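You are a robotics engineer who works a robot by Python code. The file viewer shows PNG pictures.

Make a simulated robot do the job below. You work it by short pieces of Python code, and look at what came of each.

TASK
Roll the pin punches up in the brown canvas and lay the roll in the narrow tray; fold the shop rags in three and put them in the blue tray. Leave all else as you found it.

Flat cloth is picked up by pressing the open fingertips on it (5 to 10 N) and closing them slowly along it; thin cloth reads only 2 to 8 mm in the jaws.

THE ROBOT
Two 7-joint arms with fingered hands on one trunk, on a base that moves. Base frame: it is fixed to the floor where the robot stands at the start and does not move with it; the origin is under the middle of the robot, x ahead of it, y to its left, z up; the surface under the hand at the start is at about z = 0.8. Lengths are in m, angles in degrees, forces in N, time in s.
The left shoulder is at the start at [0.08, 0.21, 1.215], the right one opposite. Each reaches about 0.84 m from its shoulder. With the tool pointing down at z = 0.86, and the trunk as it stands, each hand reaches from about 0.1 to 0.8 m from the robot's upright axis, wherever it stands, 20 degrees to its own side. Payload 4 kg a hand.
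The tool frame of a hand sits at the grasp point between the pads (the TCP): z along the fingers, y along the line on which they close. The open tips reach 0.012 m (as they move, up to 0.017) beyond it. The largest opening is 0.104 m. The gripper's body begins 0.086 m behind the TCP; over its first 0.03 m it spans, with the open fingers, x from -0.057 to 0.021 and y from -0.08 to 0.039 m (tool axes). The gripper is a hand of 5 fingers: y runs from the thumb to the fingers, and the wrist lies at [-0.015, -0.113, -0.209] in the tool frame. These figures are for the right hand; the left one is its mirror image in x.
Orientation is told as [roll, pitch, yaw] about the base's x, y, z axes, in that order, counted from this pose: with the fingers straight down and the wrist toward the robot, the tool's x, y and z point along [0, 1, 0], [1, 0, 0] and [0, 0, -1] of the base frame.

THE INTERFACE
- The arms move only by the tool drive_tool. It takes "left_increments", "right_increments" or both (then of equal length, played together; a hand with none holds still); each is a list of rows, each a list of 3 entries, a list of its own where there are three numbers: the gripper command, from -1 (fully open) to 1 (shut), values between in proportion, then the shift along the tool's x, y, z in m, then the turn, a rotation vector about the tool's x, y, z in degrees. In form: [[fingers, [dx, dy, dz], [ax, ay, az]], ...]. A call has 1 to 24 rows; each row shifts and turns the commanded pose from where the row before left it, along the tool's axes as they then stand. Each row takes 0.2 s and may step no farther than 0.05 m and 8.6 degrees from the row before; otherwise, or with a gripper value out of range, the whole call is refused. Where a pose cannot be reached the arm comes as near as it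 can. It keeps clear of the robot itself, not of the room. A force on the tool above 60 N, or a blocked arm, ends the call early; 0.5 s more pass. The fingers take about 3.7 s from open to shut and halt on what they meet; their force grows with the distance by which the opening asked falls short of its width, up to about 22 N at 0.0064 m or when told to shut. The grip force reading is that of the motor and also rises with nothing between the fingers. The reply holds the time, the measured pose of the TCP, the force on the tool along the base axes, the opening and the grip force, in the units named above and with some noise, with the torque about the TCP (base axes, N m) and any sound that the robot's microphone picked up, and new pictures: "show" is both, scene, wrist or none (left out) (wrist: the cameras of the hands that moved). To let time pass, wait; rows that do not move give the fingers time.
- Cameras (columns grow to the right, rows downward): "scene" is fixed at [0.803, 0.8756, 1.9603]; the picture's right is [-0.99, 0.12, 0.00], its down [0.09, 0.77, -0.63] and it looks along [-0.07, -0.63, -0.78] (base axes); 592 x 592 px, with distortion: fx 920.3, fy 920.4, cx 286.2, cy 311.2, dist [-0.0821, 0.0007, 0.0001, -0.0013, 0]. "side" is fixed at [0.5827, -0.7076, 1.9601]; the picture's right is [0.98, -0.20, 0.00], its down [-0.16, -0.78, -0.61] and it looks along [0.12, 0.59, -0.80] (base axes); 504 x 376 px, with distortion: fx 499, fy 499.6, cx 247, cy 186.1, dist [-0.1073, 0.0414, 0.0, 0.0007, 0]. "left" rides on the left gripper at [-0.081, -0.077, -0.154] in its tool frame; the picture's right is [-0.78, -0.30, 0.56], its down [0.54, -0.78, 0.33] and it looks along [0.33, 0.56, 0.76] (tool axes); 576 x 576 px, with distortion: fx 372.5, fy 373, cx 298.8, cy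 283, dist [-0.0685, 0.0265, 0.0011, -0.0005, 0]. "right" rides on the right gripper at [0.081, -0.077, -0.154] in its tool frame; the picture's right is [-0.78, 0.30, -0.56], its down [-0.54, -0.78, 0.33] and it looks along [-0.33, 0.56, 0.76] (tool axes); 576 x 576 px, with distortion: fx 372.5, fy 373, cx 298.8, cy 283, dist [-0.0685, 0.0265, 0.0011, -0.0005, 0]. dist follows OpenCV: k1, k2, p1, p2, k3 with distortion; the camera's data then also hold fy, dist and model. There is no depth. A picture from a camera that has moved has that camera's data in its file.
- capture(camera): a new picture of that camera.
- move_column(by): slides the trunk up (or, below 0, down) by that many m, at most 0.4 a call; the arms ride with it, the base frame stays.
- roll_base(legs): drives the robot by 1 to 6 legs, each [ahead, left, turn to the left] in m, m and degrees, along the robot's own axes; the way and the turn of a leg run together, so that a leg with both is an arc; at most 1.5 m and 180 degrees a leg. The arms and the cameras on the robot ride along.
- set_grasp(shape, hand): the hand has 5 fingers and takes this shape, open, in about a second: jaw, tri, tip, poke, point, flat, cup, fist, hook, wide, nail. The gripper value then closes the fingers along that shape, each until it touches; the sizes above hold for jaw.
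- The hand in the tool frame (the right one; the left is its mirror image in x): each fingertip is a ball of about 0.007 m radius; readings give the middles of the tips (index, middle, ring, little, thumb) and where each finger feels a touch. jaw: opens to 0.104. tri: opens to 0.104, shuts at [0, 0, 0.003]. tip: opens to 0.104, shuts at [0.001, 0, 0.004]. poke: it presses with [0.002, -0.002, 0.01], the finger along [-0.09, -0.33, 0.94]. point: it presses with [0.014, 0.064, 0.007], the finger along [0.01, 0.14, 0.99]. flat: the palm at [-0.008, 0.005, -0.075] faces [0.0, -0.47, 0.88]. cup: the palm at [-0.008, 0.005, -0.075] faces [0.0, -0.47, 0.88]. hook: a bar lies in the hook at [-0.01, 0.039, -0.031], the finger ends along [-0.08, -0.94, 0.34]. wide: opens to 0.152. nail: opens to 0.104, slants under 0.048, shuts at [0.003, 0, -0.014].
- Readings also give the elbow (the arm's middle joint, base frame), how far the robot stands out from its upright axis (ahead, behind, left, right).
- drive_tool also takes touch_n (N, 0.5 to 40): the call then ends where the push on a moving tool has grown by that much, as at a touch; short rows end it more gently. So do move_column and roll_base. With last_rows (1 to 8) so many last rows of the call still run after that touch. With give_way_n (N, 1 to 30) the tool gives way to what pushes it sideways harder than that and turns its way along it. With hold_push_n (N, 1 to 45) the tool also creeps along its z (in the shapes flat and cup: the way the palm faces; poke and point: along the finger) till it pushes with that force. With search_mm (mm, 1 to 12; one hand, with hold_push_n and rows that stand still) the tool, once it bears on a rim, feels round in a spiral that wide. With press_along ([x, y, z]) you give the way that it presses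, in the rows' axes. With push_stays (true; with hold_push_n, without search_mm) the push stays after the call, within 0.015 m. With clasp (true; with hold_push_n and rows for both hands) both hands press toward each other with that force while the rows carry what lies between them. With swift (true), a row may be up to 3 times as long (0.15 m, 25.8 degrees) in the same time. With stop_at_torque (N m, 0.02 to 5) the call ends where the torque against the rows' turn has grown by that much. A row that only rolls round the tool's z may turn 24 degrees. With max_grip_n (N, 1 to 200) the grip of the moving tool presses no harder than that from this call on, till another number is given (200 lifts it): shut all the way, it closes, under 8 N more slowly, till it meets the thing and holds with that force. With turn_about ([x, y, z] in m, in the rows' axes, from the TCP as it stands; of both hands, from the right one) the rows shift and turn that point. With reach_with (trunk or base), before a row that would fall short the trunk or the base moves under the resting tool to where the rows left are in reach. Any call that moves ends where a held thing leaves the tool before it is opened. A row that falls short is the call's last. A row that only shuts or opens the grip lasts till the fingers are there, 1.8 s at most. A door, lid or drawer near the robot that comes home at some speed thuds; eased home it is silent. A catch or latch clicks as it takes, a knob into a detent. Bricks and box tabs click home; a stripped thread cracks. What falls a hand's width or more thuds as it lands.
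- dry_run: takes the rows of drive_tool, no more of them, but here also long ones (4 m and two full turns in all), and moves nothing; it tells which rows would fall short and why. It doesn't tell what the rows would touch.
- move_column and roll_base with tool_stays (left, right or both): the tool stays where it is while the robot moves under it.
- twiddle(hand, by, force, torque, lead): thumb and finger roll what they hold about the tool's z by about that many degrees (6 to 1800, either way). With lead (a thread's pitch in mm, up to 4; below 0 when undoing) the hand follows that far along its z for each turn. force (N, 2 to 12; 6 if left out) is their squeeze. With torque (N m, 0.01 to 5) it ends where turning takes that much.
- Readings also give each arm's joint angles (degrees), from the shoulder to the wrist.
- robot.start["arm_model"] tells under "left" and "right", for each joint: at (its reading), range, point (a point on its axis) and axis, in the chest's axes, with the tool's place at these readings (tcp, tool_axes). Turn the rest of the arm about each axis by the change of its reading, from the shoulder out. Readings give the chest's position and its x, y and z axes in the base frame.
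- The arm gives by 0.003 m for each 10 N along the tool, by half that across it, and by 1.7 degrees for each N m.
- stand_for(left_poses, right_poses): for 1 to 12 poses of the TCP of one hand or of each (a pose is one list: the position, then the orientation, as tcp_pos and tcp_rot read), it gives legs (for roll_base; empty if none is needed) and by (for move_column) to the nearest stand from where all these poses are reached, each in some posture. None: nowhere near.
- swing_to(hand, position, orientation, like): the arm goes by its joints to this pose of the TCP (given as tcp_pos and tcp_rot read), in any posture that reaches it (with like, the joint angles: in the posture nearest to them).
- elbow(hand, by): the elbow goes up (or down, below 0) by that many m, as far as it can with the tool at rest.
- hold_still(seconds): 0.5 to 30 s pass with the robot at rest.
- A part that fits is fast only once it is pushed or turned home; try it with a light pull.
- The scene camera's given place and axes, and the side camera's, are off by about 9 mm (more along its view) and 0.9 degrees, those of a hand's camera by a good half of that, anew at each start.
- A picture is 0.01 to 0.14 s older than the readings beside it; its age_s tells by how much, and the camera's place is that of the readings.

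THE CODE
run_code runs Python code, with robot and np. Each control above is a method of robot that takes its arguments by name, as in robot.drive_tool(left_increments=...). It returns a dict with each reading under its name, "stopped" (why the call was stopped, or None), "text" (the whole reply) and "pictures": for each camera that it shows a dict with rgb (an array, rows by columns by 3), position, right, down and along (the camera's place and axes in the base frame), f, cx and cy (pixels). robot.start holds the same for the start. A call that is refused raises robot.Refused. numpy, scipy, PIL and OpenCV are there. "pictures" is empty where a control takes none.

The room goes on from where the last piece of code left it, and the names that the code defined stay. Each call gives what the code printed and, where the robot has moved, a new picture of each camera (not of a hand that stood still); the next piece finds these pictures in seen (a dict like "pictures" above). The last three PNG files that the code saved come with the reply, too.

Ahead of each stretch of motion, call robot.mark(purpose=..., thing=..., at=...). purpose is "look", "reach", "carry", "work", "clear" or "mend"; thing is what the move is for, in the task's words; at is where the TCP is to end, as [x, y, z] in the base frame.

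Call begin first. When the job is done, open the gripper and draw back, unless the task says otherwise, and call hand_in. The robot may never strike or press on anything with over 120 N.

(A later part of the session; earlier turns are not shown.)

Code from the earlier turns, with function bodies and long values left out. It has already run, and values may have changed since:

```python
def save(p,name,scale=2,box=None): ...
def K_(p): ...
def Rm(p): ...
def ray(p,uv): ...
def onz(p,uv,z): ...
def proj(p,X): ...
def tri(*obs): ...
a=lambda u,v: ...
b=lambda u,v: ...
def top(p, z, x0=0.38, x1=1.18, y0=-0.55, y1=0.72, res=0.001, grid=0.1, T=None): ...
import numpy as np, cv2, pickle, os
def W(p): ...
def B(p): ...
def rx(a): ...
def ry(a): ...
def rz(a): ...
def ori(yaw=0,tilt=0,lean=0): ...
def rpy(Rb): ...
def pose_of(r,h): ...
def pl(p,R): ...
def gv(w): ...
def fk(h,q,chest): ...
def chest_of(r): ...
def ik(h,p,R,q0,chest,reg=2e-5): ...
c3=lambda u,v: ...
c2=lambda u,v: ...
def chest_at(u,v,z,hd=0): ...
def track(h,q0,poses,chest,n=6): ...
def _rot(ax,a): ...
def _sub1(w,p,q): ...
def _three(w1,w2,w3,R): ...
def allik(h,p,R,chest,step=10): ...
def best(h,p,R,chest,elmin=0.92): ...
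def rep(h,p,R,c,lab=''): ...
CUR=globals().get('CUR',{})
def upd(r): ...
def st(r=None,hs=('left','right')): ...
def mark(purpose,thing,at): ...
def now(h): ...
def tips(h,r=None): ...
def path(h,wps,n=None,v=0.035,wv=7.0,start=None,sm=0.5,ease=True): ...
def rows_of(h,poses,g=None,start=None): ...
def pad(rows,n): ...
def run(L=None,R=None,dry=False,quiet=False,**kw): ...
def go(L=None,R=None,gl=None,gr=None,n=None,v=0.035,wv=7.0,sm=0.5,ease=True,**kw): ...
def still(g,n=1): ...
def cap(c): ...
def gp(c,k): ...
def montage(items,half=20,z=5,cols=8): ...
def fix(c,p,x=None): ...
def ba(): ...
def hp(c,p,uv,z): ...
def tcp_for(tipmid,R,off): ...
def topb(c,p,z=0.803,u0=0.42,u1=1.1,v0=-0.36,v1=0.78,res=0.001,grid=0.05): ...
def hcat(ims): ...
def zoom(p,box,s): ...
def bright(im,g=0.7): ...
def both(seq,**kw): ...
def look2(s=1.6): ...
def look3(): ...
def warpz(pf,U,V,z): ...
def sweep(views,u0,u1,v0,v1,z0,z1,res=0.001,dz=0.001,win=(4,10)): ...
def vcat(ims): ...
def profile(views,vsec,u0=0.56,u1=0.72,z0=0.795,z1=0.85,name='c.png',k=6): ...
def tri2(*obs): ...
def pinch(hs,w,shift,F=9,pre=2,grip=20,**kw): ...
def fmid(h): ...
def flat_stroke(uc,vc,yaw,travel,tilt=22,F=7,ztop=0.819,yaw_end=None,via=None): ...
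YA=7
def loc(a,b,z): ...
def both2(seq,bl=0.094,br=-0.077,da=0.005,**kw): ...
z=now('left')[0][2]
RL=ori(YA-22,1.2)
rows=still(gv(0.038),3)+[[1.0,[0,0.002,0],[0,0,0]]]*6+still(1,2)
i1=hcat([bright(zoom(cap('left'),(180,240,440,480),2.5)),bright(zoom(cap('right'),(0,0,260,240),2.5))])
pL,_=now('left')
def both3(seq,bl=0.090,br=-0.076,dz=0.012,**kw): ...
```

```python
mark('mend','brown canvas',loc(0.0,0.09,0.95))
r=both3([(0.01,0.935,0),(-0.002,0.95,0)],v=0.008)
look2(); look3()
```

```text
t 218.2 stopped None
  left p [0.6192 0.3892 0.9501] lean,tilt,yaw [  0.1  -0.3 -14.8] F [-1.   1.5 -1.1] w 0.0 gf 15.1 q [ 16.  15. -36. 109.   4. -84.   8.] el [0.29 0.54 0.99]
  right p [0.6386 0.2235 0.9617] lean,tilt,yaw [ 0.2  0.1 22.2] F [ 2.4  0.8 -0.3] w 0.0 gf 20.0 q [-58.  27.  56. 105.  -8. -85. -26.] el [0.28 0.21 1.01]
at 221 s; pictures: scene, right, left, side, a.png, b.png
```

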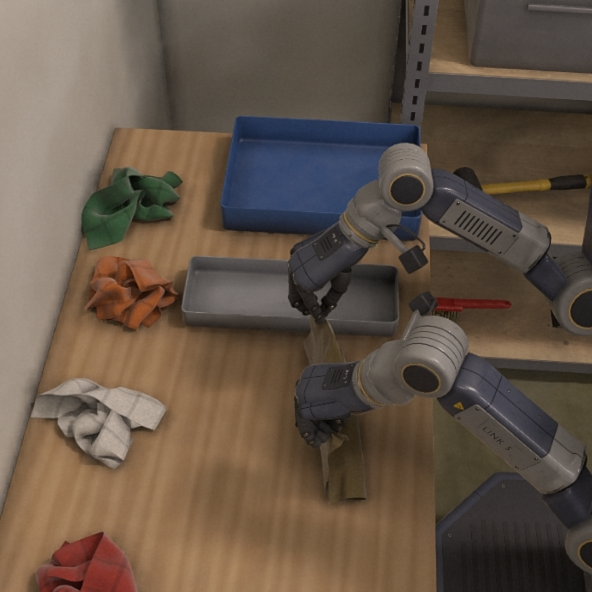

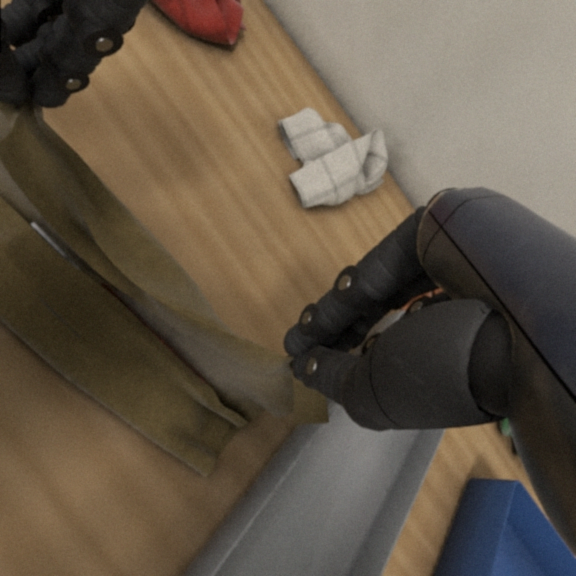

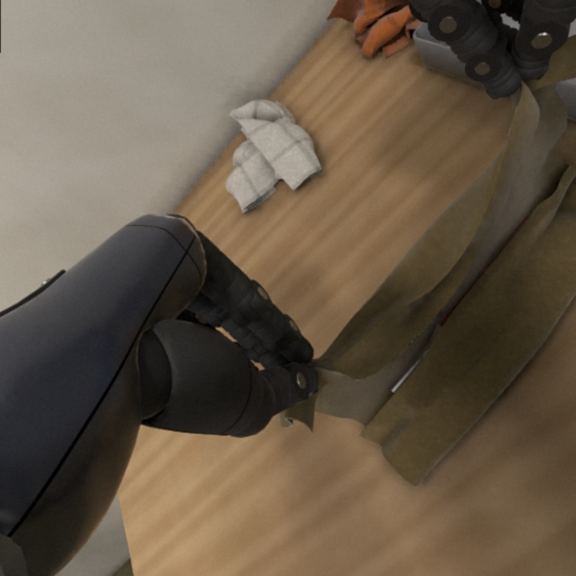

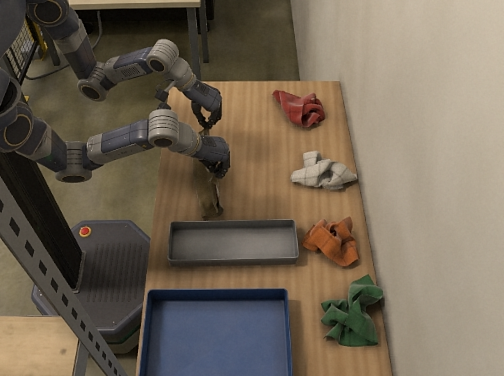

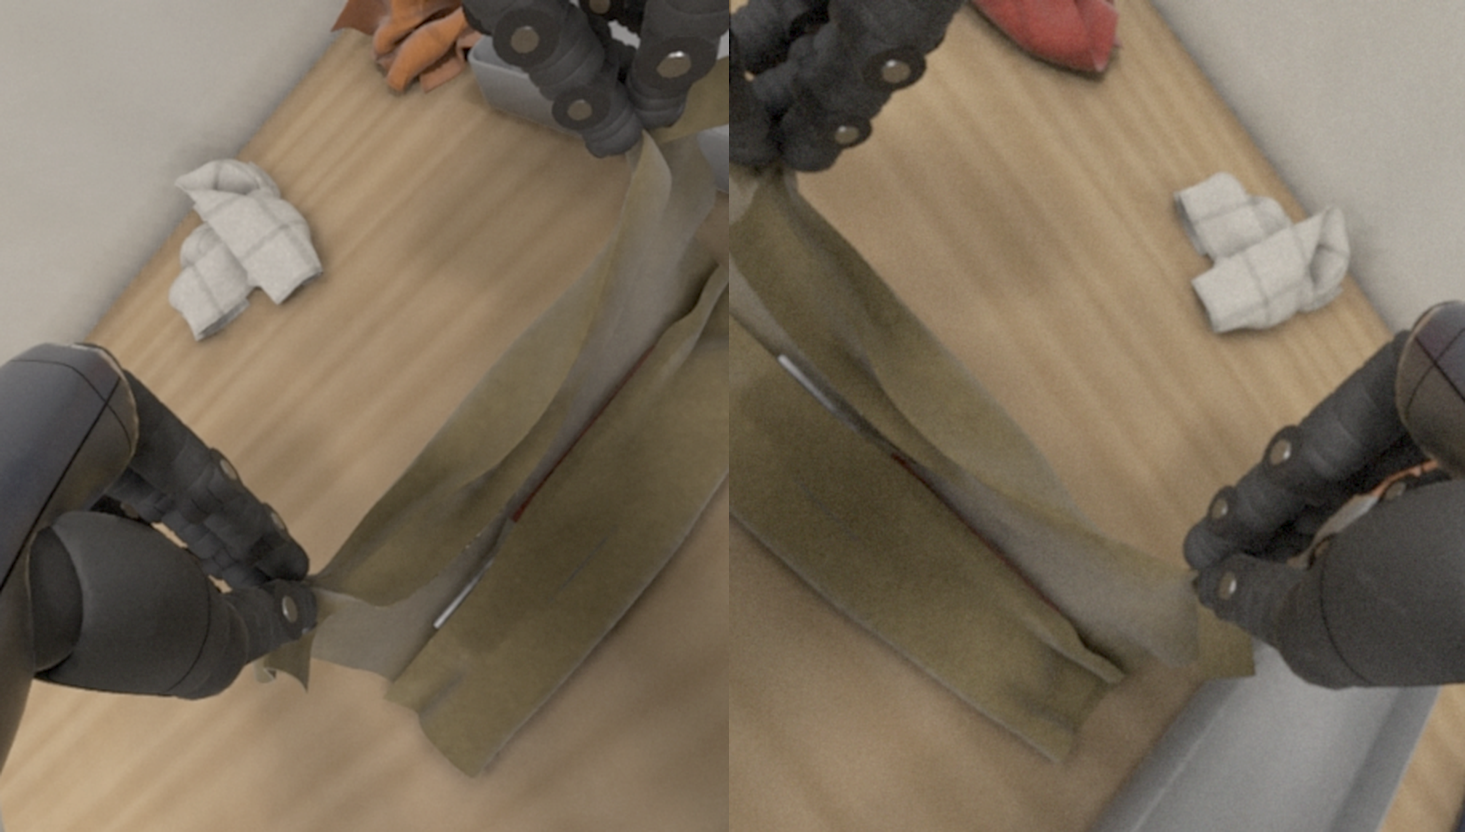

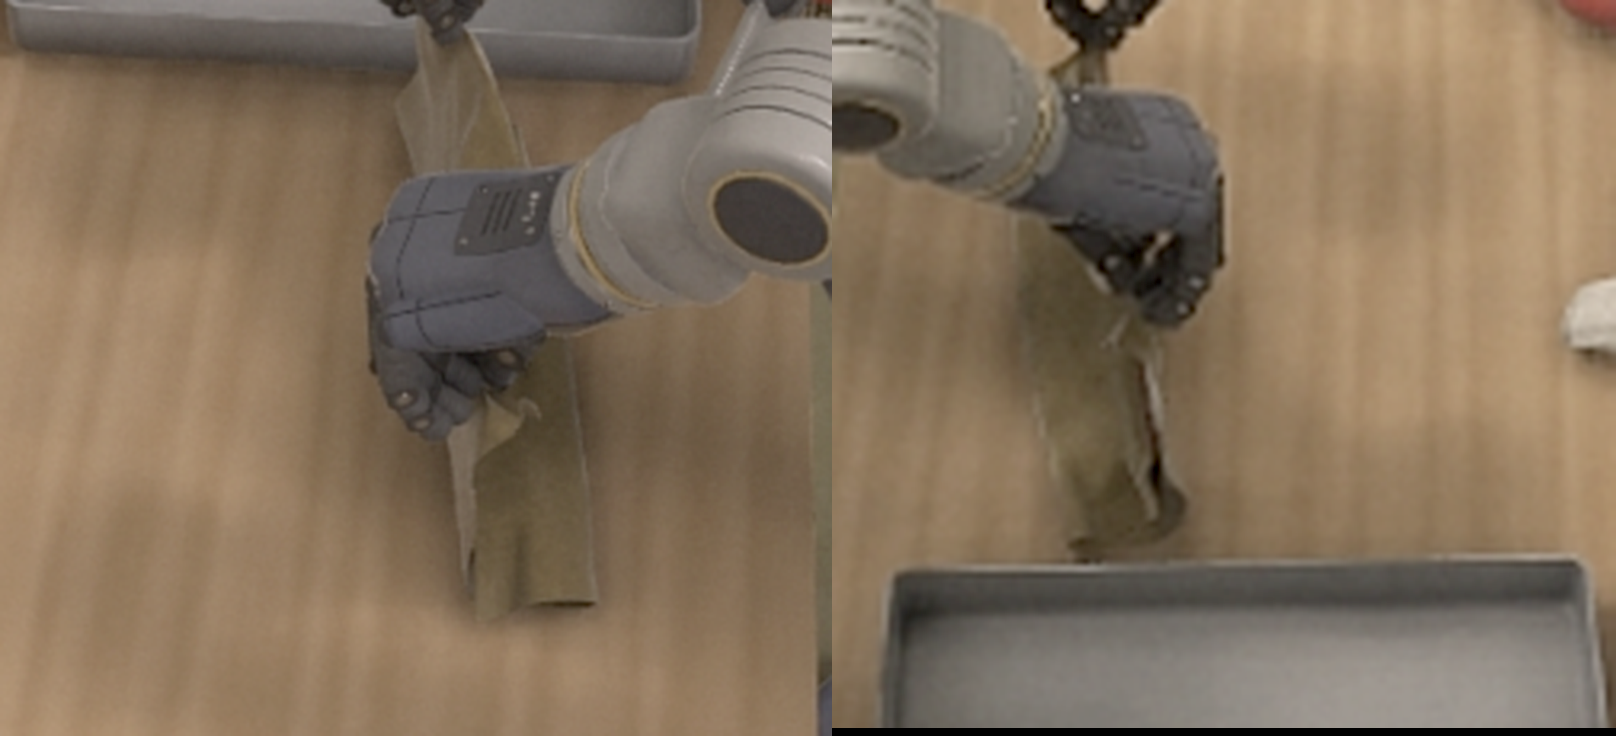

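```python
st()
look2(); look3()
```

```text
t 218.2 stopped None
  left p [0.6192 0.3892 0.9501] lean,tilt,yaw [  0.1  -0.3 -14.8] F [-1.   1.5 -1.1] w 0.0 gf 15.1 q [ 16.  15. -36. 109.   4. -84.   8.] el [0.29 0.54 0.99]
  right p [0.6386 0.2235 0.9617] lean,tilt,yaw [ 0.2  0.1 22.2] F [ 2.4  0.8 -0.3] w 0.0 gf 20.0 q [-58.  27.  56. 105.  -8. -85. -26.] el [0.28 0.21 1.01]
at 226 s; pictures: a.png, b.png
```

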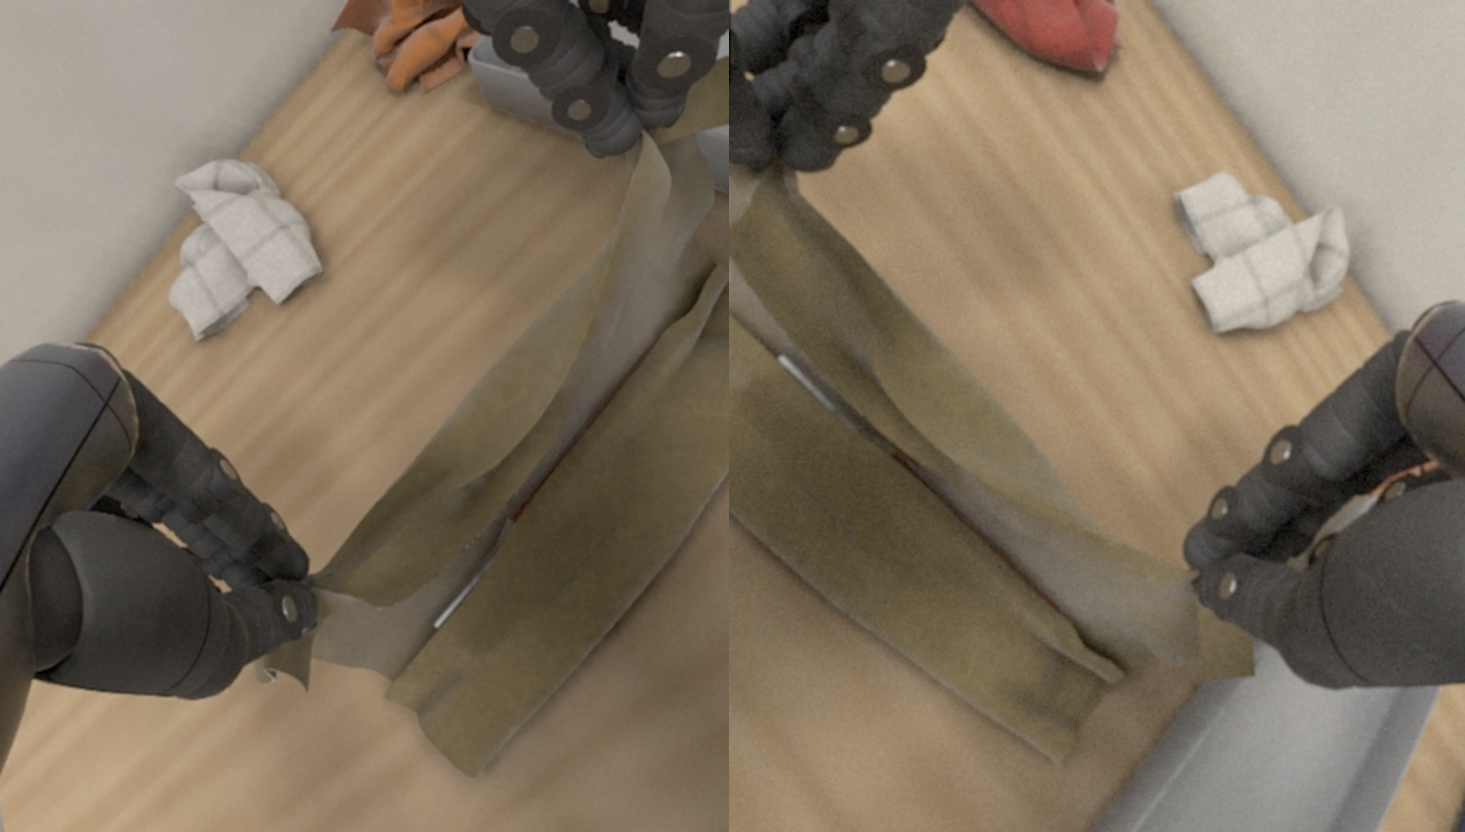

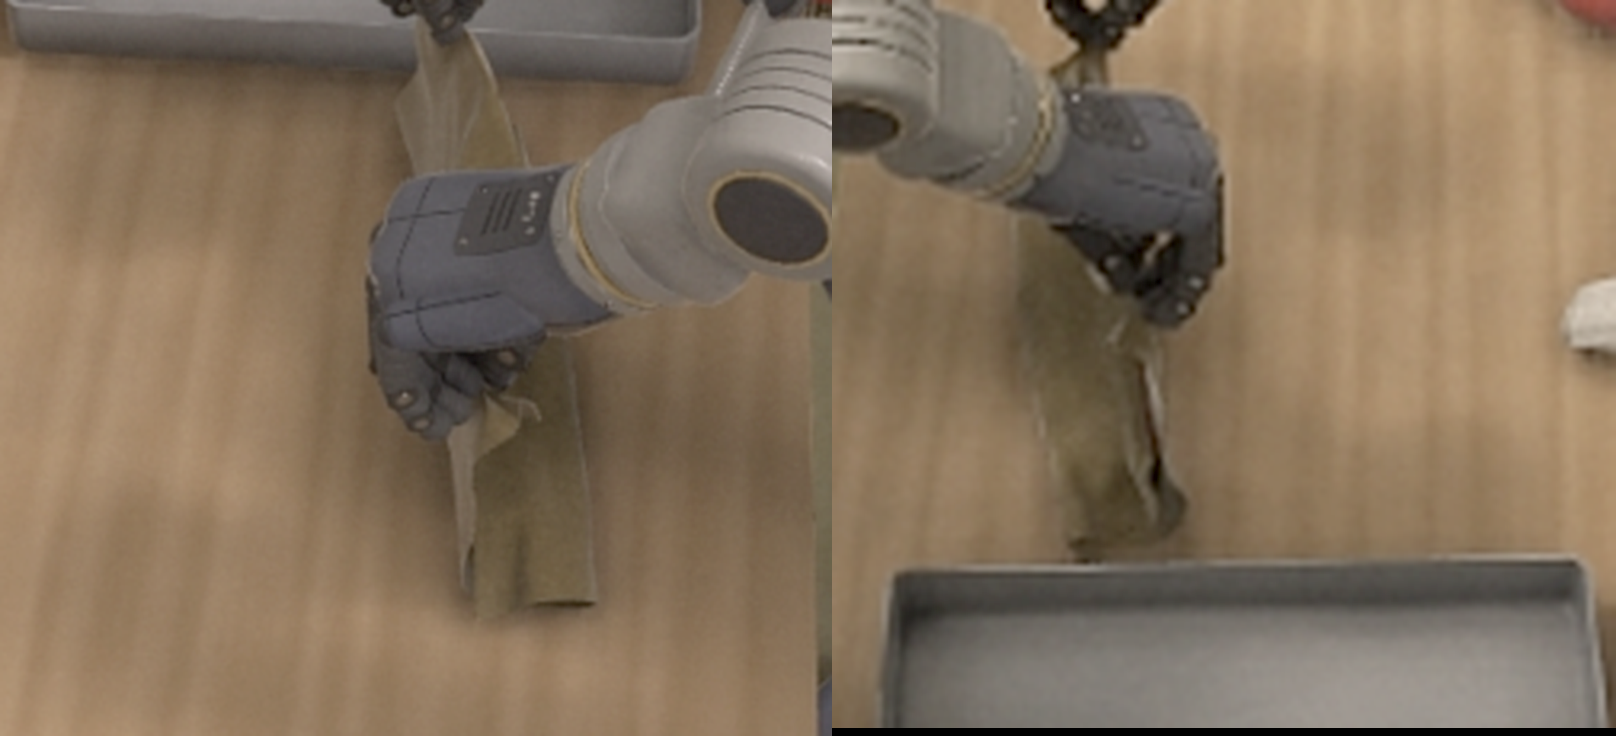

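```python
def inv(phi,L0,c=(-0.016,0.809),rho=0.009):
    f=np.radians(phi); L=L0-rho*f
    return c[0]+rho*np.cos(f)-L*np.sin(f), c[1]+rho*np.sin(f)+L*np.cos(f)
Lw=[];Rw=[]
for phi,t in [(15,1),(30,3),(45,5),(60,7),(72,9),(81,10)]:
    a,z=inv(phi,0.141); Lw.append((loc(a,0.090,z),ori(YA-22,t)))
    a,z=inv(phi,0.153); Rw.append((loc(a,-0.076,z),ori(YA+15,t)))
print(Lw[-1][0],Rw[-1][0])
r=go(L=Lw,R=Rw,v=0.02,dry=True)
```

```text
[0.4808 0.3721 0.838 ] [0.4893 0.2059 0.8398]
DRY: every row is in reach
left fingertips at the last pose, as now bent (base frame): [[0.543, 0.275, 0.835], [0.546, 0.288, 0.834], [0.551, 0.303, 0.838], [0.559, 0.317, 0.85], [0.533, 0.283, 0.832]]
right fingertips at the last pose, as now bent (base frame): [[0.52, 0.122, 0.837], [0.524, 0.105, 0.837], [0.524, 0.088, 0.84], [0.527, 0.072, 0.853], [0.514, 0.112, 0.838]]
at 226 s; pictures: scene, side
```

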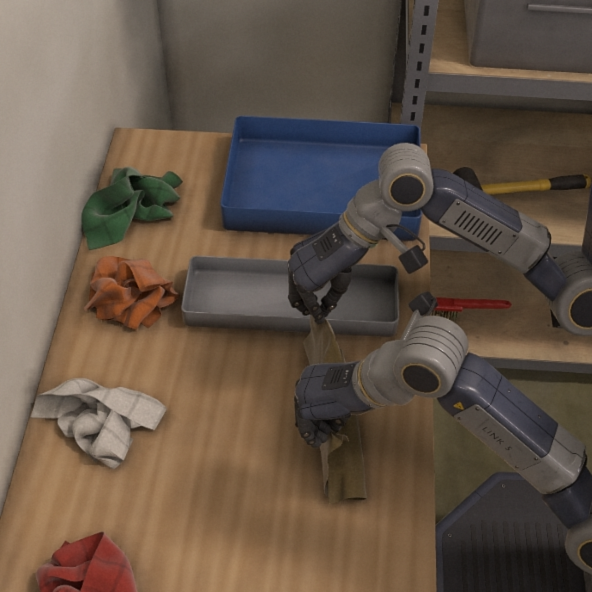

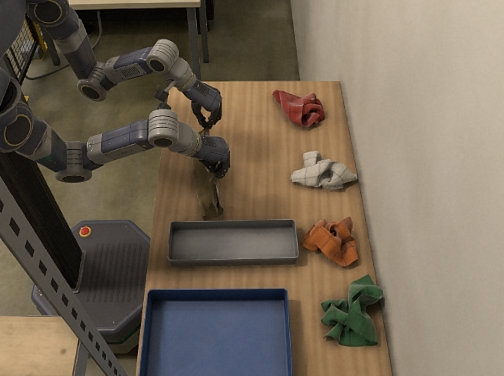

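```python
mark('work','brown canvas',Lw[-1][0])
r=go(L=Lw,R=Rw,v=0.02)
look2(); look3()
```

```text
t 229.2 stopped None
  left p [0.4814 0.372  0.8383] lean,tilt,yaw [  0.2   9.9 -15. ] F [-2.1  0.1 -0.1] w 0.0 gf 14.7 q [ 12. -35. -25. 113.  -9. -35.  -7.] el [0.05 0.48 1.05]
  right p [0.4889 0.2066 0.8403] lean,tilt,yaw [-0.   9.7 21.7] F [3.5 1.  2.2] w 0.0 gf 20.5 q [-68. -35.  24. 114. -14. -42.  39.] el [ 0.15 -0.08  1.05]
at 229 s; pictures: scene, right, left, side, a.png, b.png
```

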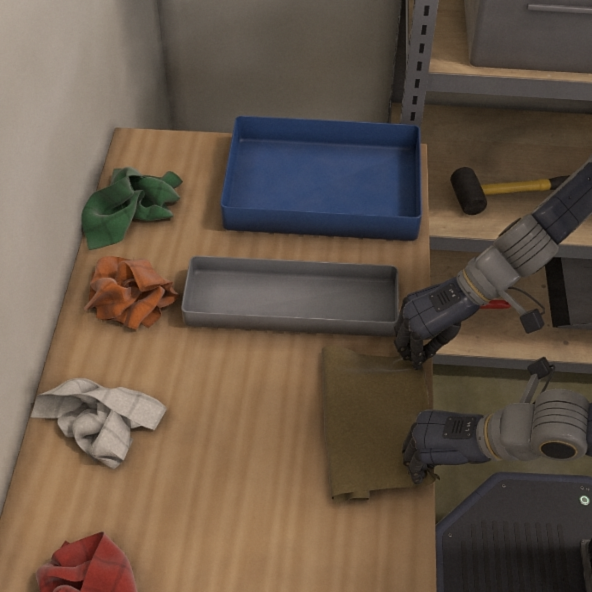

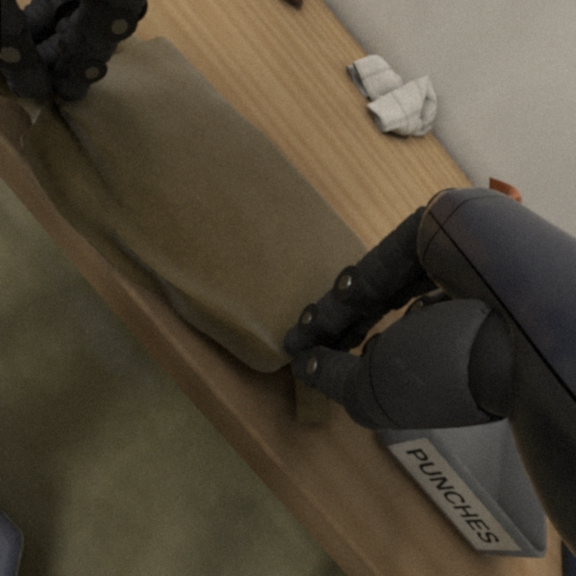

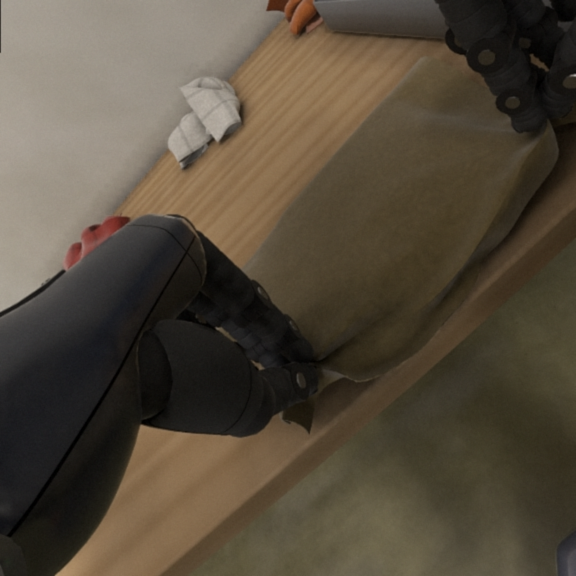

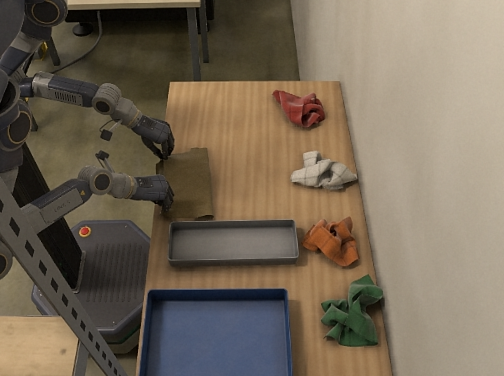

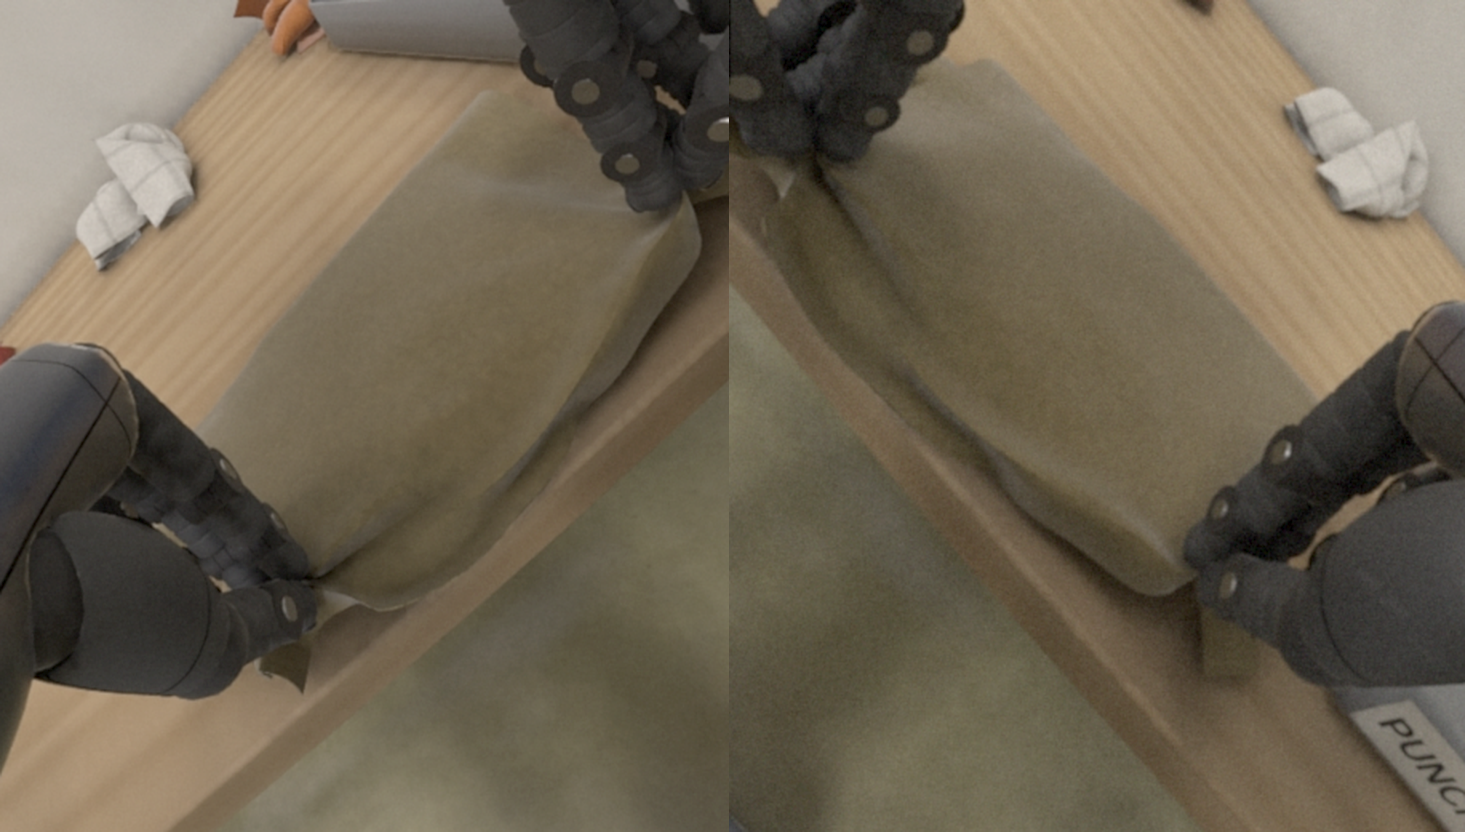

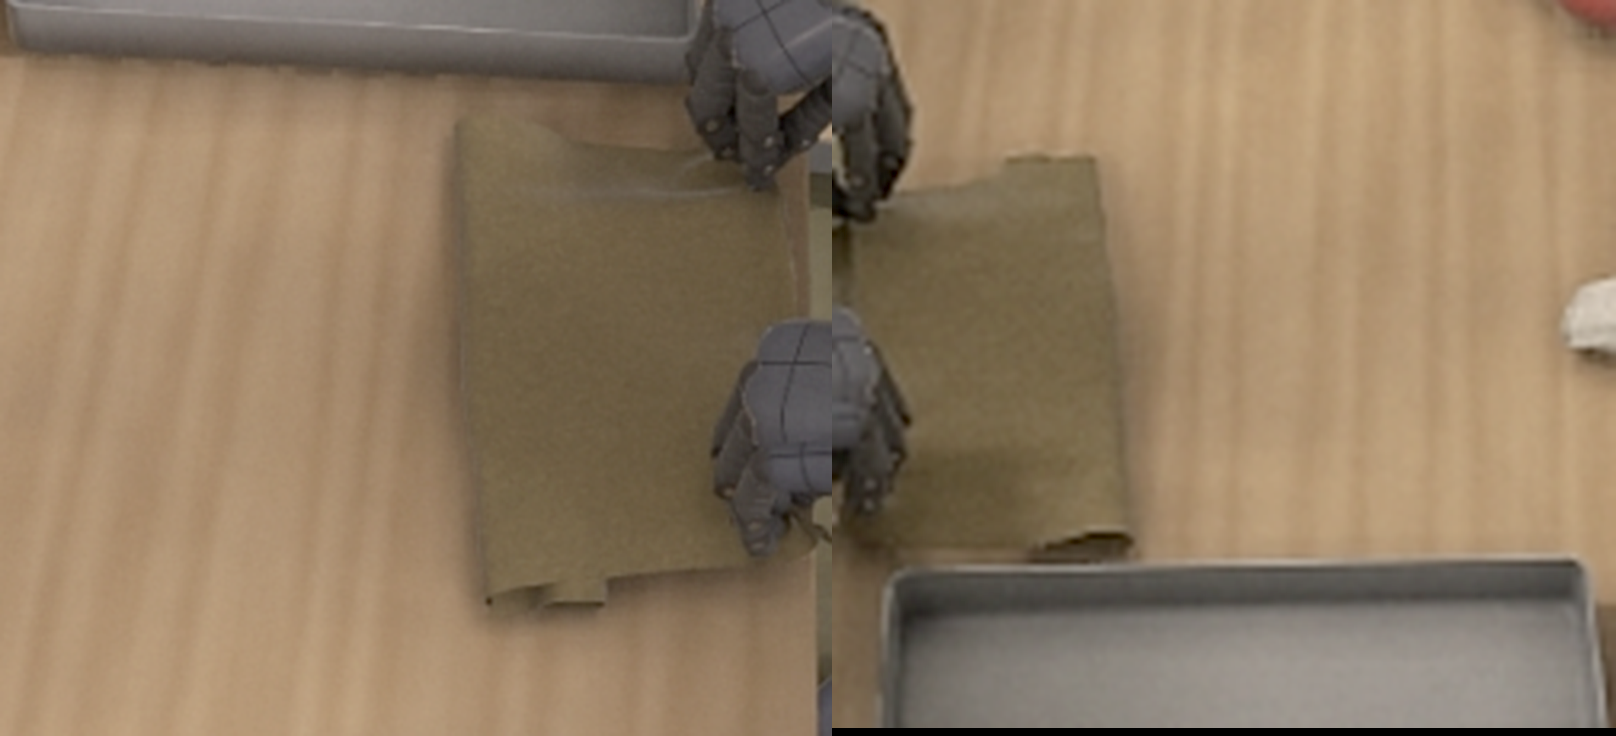

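```python
mark('clear','brown canvas',[0.50,0.52,0.93])
r=run([[gv(0.03),[0,0,0],[0,0,0]]],[[gv(0.03),[0,0,0],[0,0,0]]],quiet=True)
pl,Rl=now('left'); pr,Rr=now('right')
mark('reach','brown canvas',loc(-0.033,0.008,0.885))
r=go(L=[(pl+[-0.005,0.005,0.04],Rl),(np.array([0.49,0.53,0.93]),ori(-15,10))],R=[(pr+[-0.003,0,0.04],Rr),(loc(-0.035,0.008,0.885),ori(YA,0))],gl=gv(0.05),gr=gv(0.075),v=0.03)
look2(); look3()
V=[(c,cap(c)) for c in ('scene','side','right','left')]
profile(V,[0.25,0.30,0.35],u0=0.48,u1=0.66)
```

```text
t 233.3 stopped None
  left p [0.4896 0.5304 0.929 ] lean,tilt,yaw [ -0.2  10.1 -15.2] F [-0.3 -0.7  1.8] w 0.0491 gf 0.1 q [  2. -28.  21. 129.  37. -64. -37.] el [0.07 0.5  1.03]
  right p [0.5964 0.3046 0.8849] lean,tilt,yaw [ 0.1 -0.   7.4] F [1.  0.8 1.1] w 0.0745 gf 0.2 q [-69.  12.  38.  97. -22. -72.  22.] el [0.24 0.14 0.99]
at 233 s; pictures: scene, right, left, side, a.png, b.png, c.png
```

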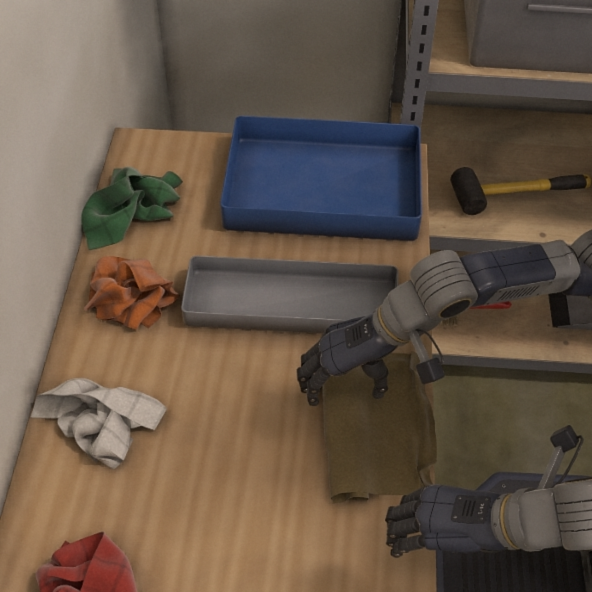

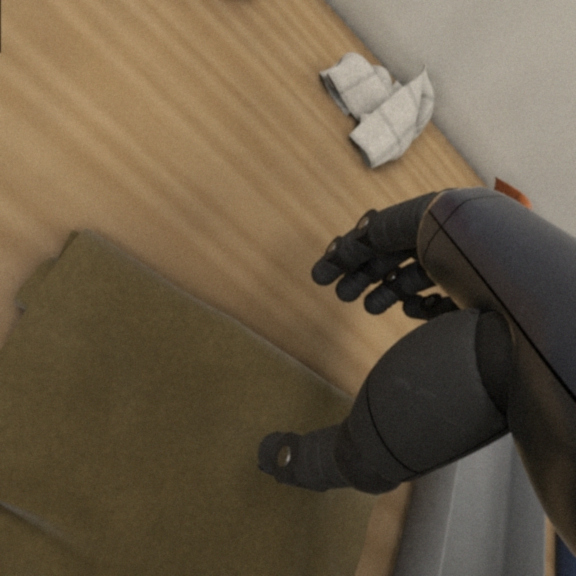

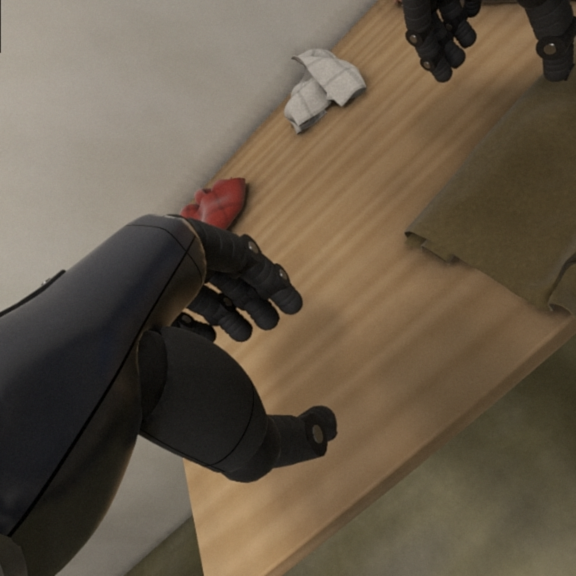

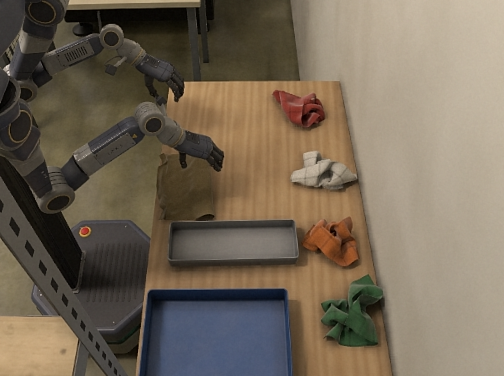

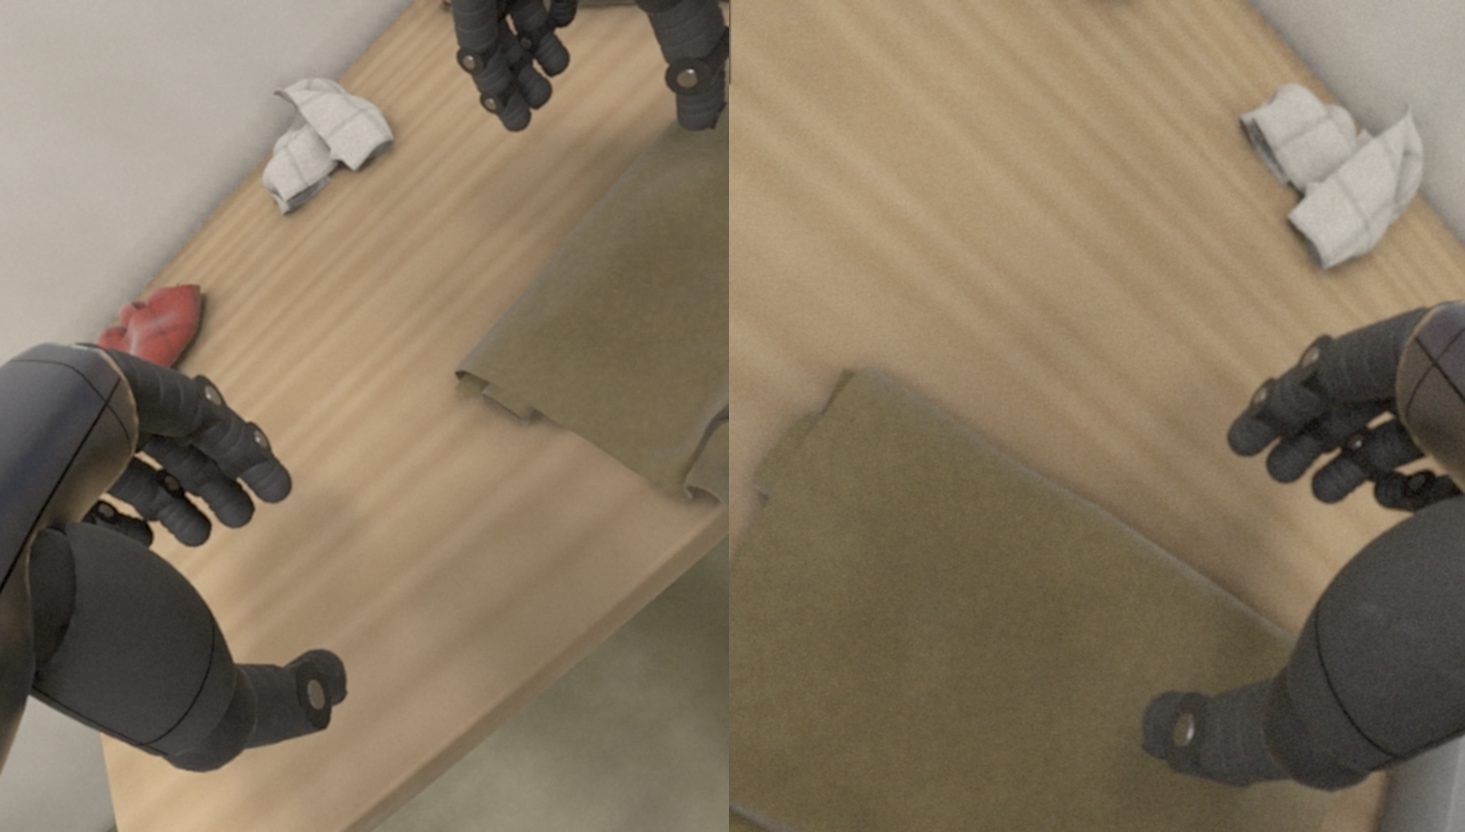

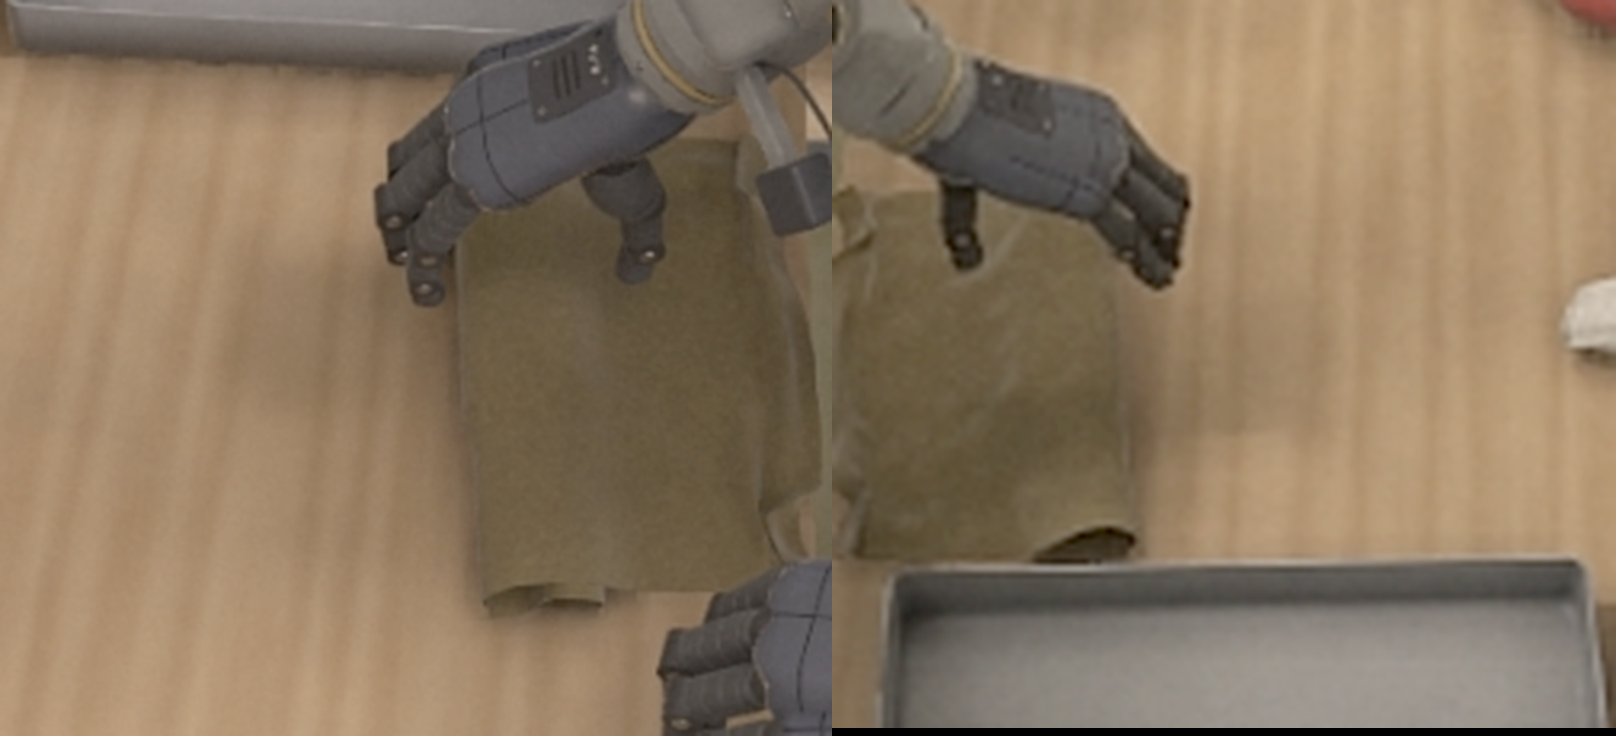

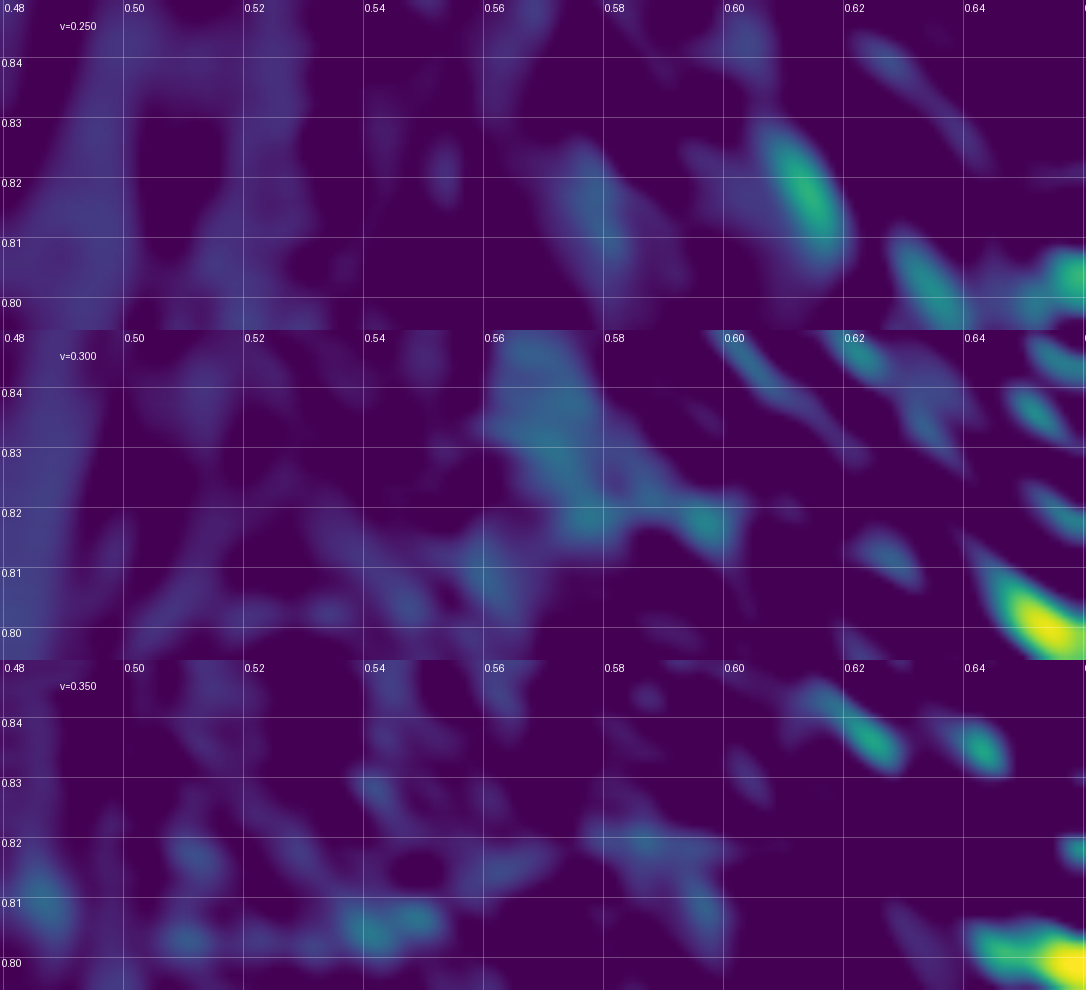

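```python
D=dict(V)
hcat([bright(topb(c,D[c],0.812,0.43,0.68,0.13,0.47,0.0005,0.02)) for c in ('scene','side')]).save('a.png')
hcat([bright(topb(c,D[c],0.812,0.43,0.68,0.13,0.47,0.0005,0.02)) for c in ('right','left')]).save('b.png')
bright(zoom(D['left'],(380,60,576,340),4)).save('c.png')
```

```text
at 233 s; pictures: a.png, b.png, c.png
```

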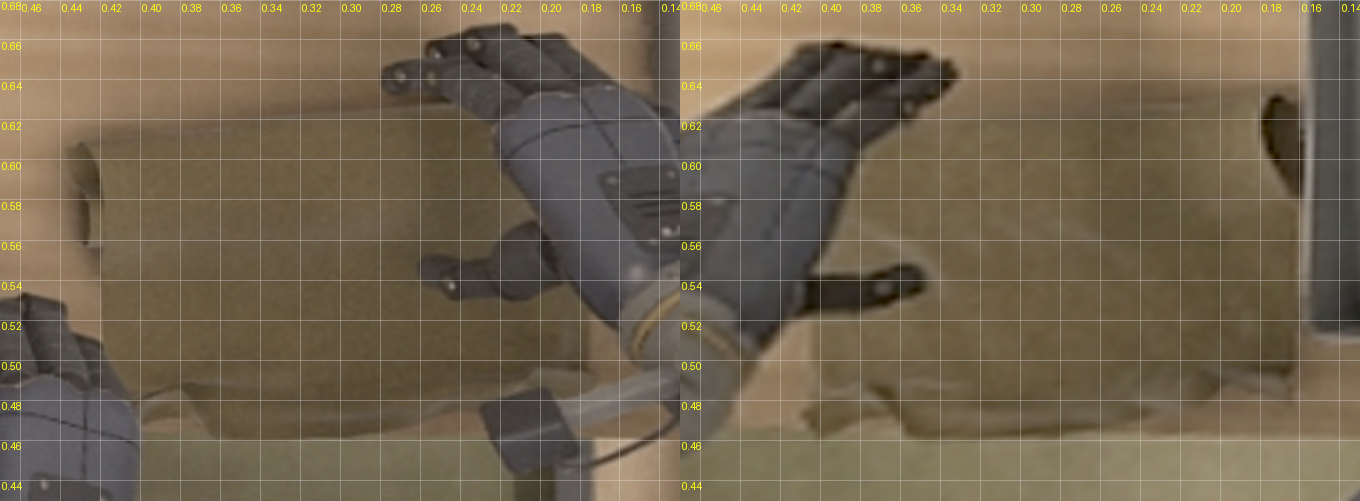

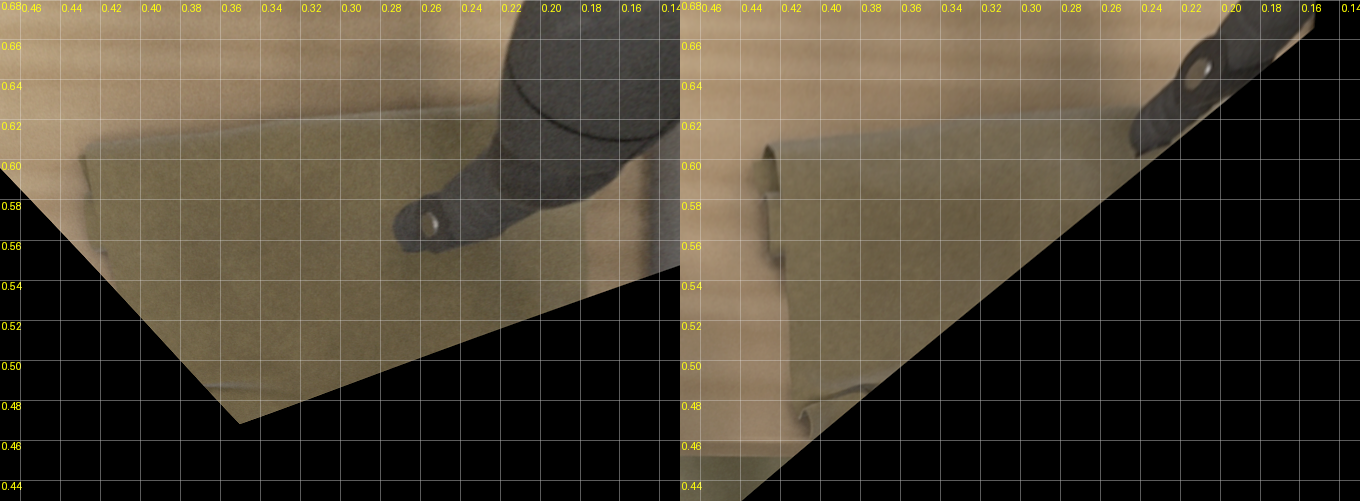

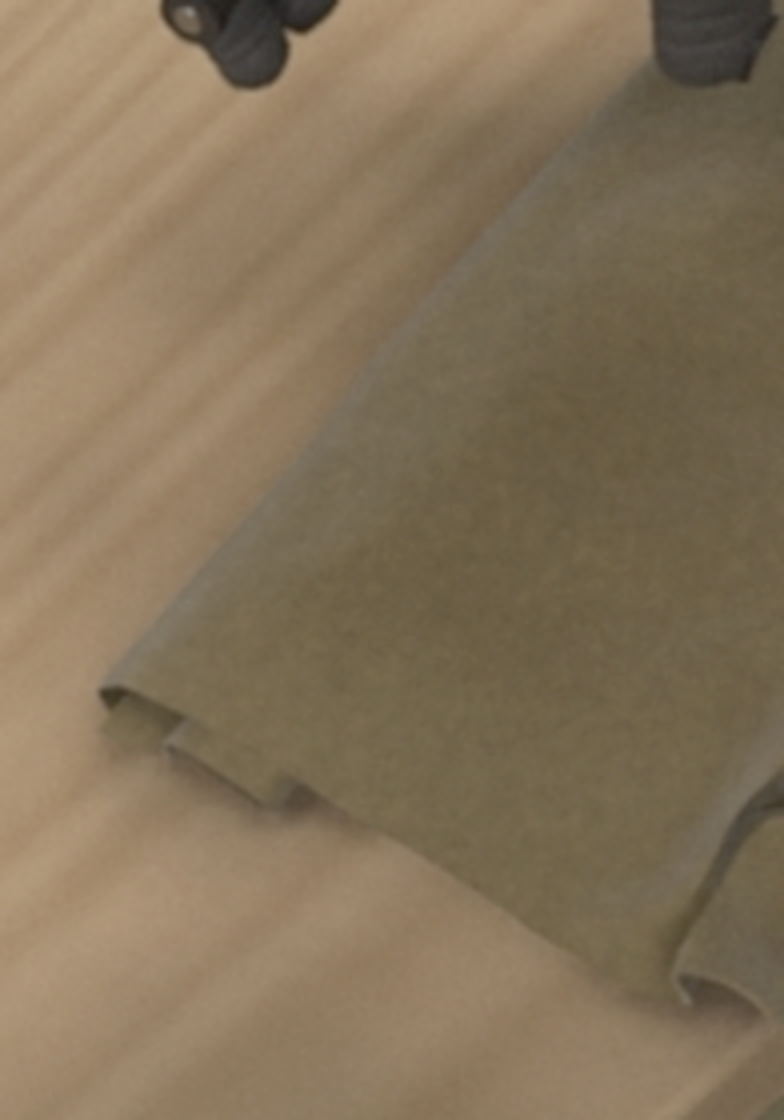

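```python
pg=np.array([0.5965,0.308,0.8165]); Rg=ori(6,0)
mark('reach','punch roll',pg)
r=go(R=[(pg+[0,0,0.02],Rg),(pg,Rg)],gr=gv(0.072),v=0.022)
print(tips('right'))
r=run(None,still(gv(0.072),2)+still(1,4),hold_push_n=5,max_grip_n=20)
print(tips('right'))
look2()
```

```text
t 234.5 stopped None
  right p [0.5967 0.308  0.816 ] lean,tilt,yaw [ 0.  -0.   5.6] F [0.7 1.5 3.4] w 0.0721 gf 0.0 q [-69.   9.  37.  86. -24. -61.  31.] el [0.23 0.12 0.99]
[[0.6392 0.3182 0.8114]
 [0.6408 0.3013 0.8128]
 [0.643  0.2846 0.816 ]
 [0.6457 0.2708 0.8289]
 [0.5527 0.304  0.8131]]
t 238.6 stopped None
  right p [0.5961 0.3077 0.8198] lean,tilt,yaw [0.  0.1 5.6] F [1.1 0.7 6.2] w 0.0346 gf 7.1 q [-69.   9.  37.  87. -24. -61.  31.] el [0.23 0.12 0.99]
[[0.6145 0.3154 0.8162]
 [0.6152 0.2982 0.8139]
 [0.6119 0.2818 0.8193]
 [0.6119 0.2662 0.8321]
 [0.5564 0.305  0.8162]]
at 239 s; pictures: scene, right, side, a.png
```

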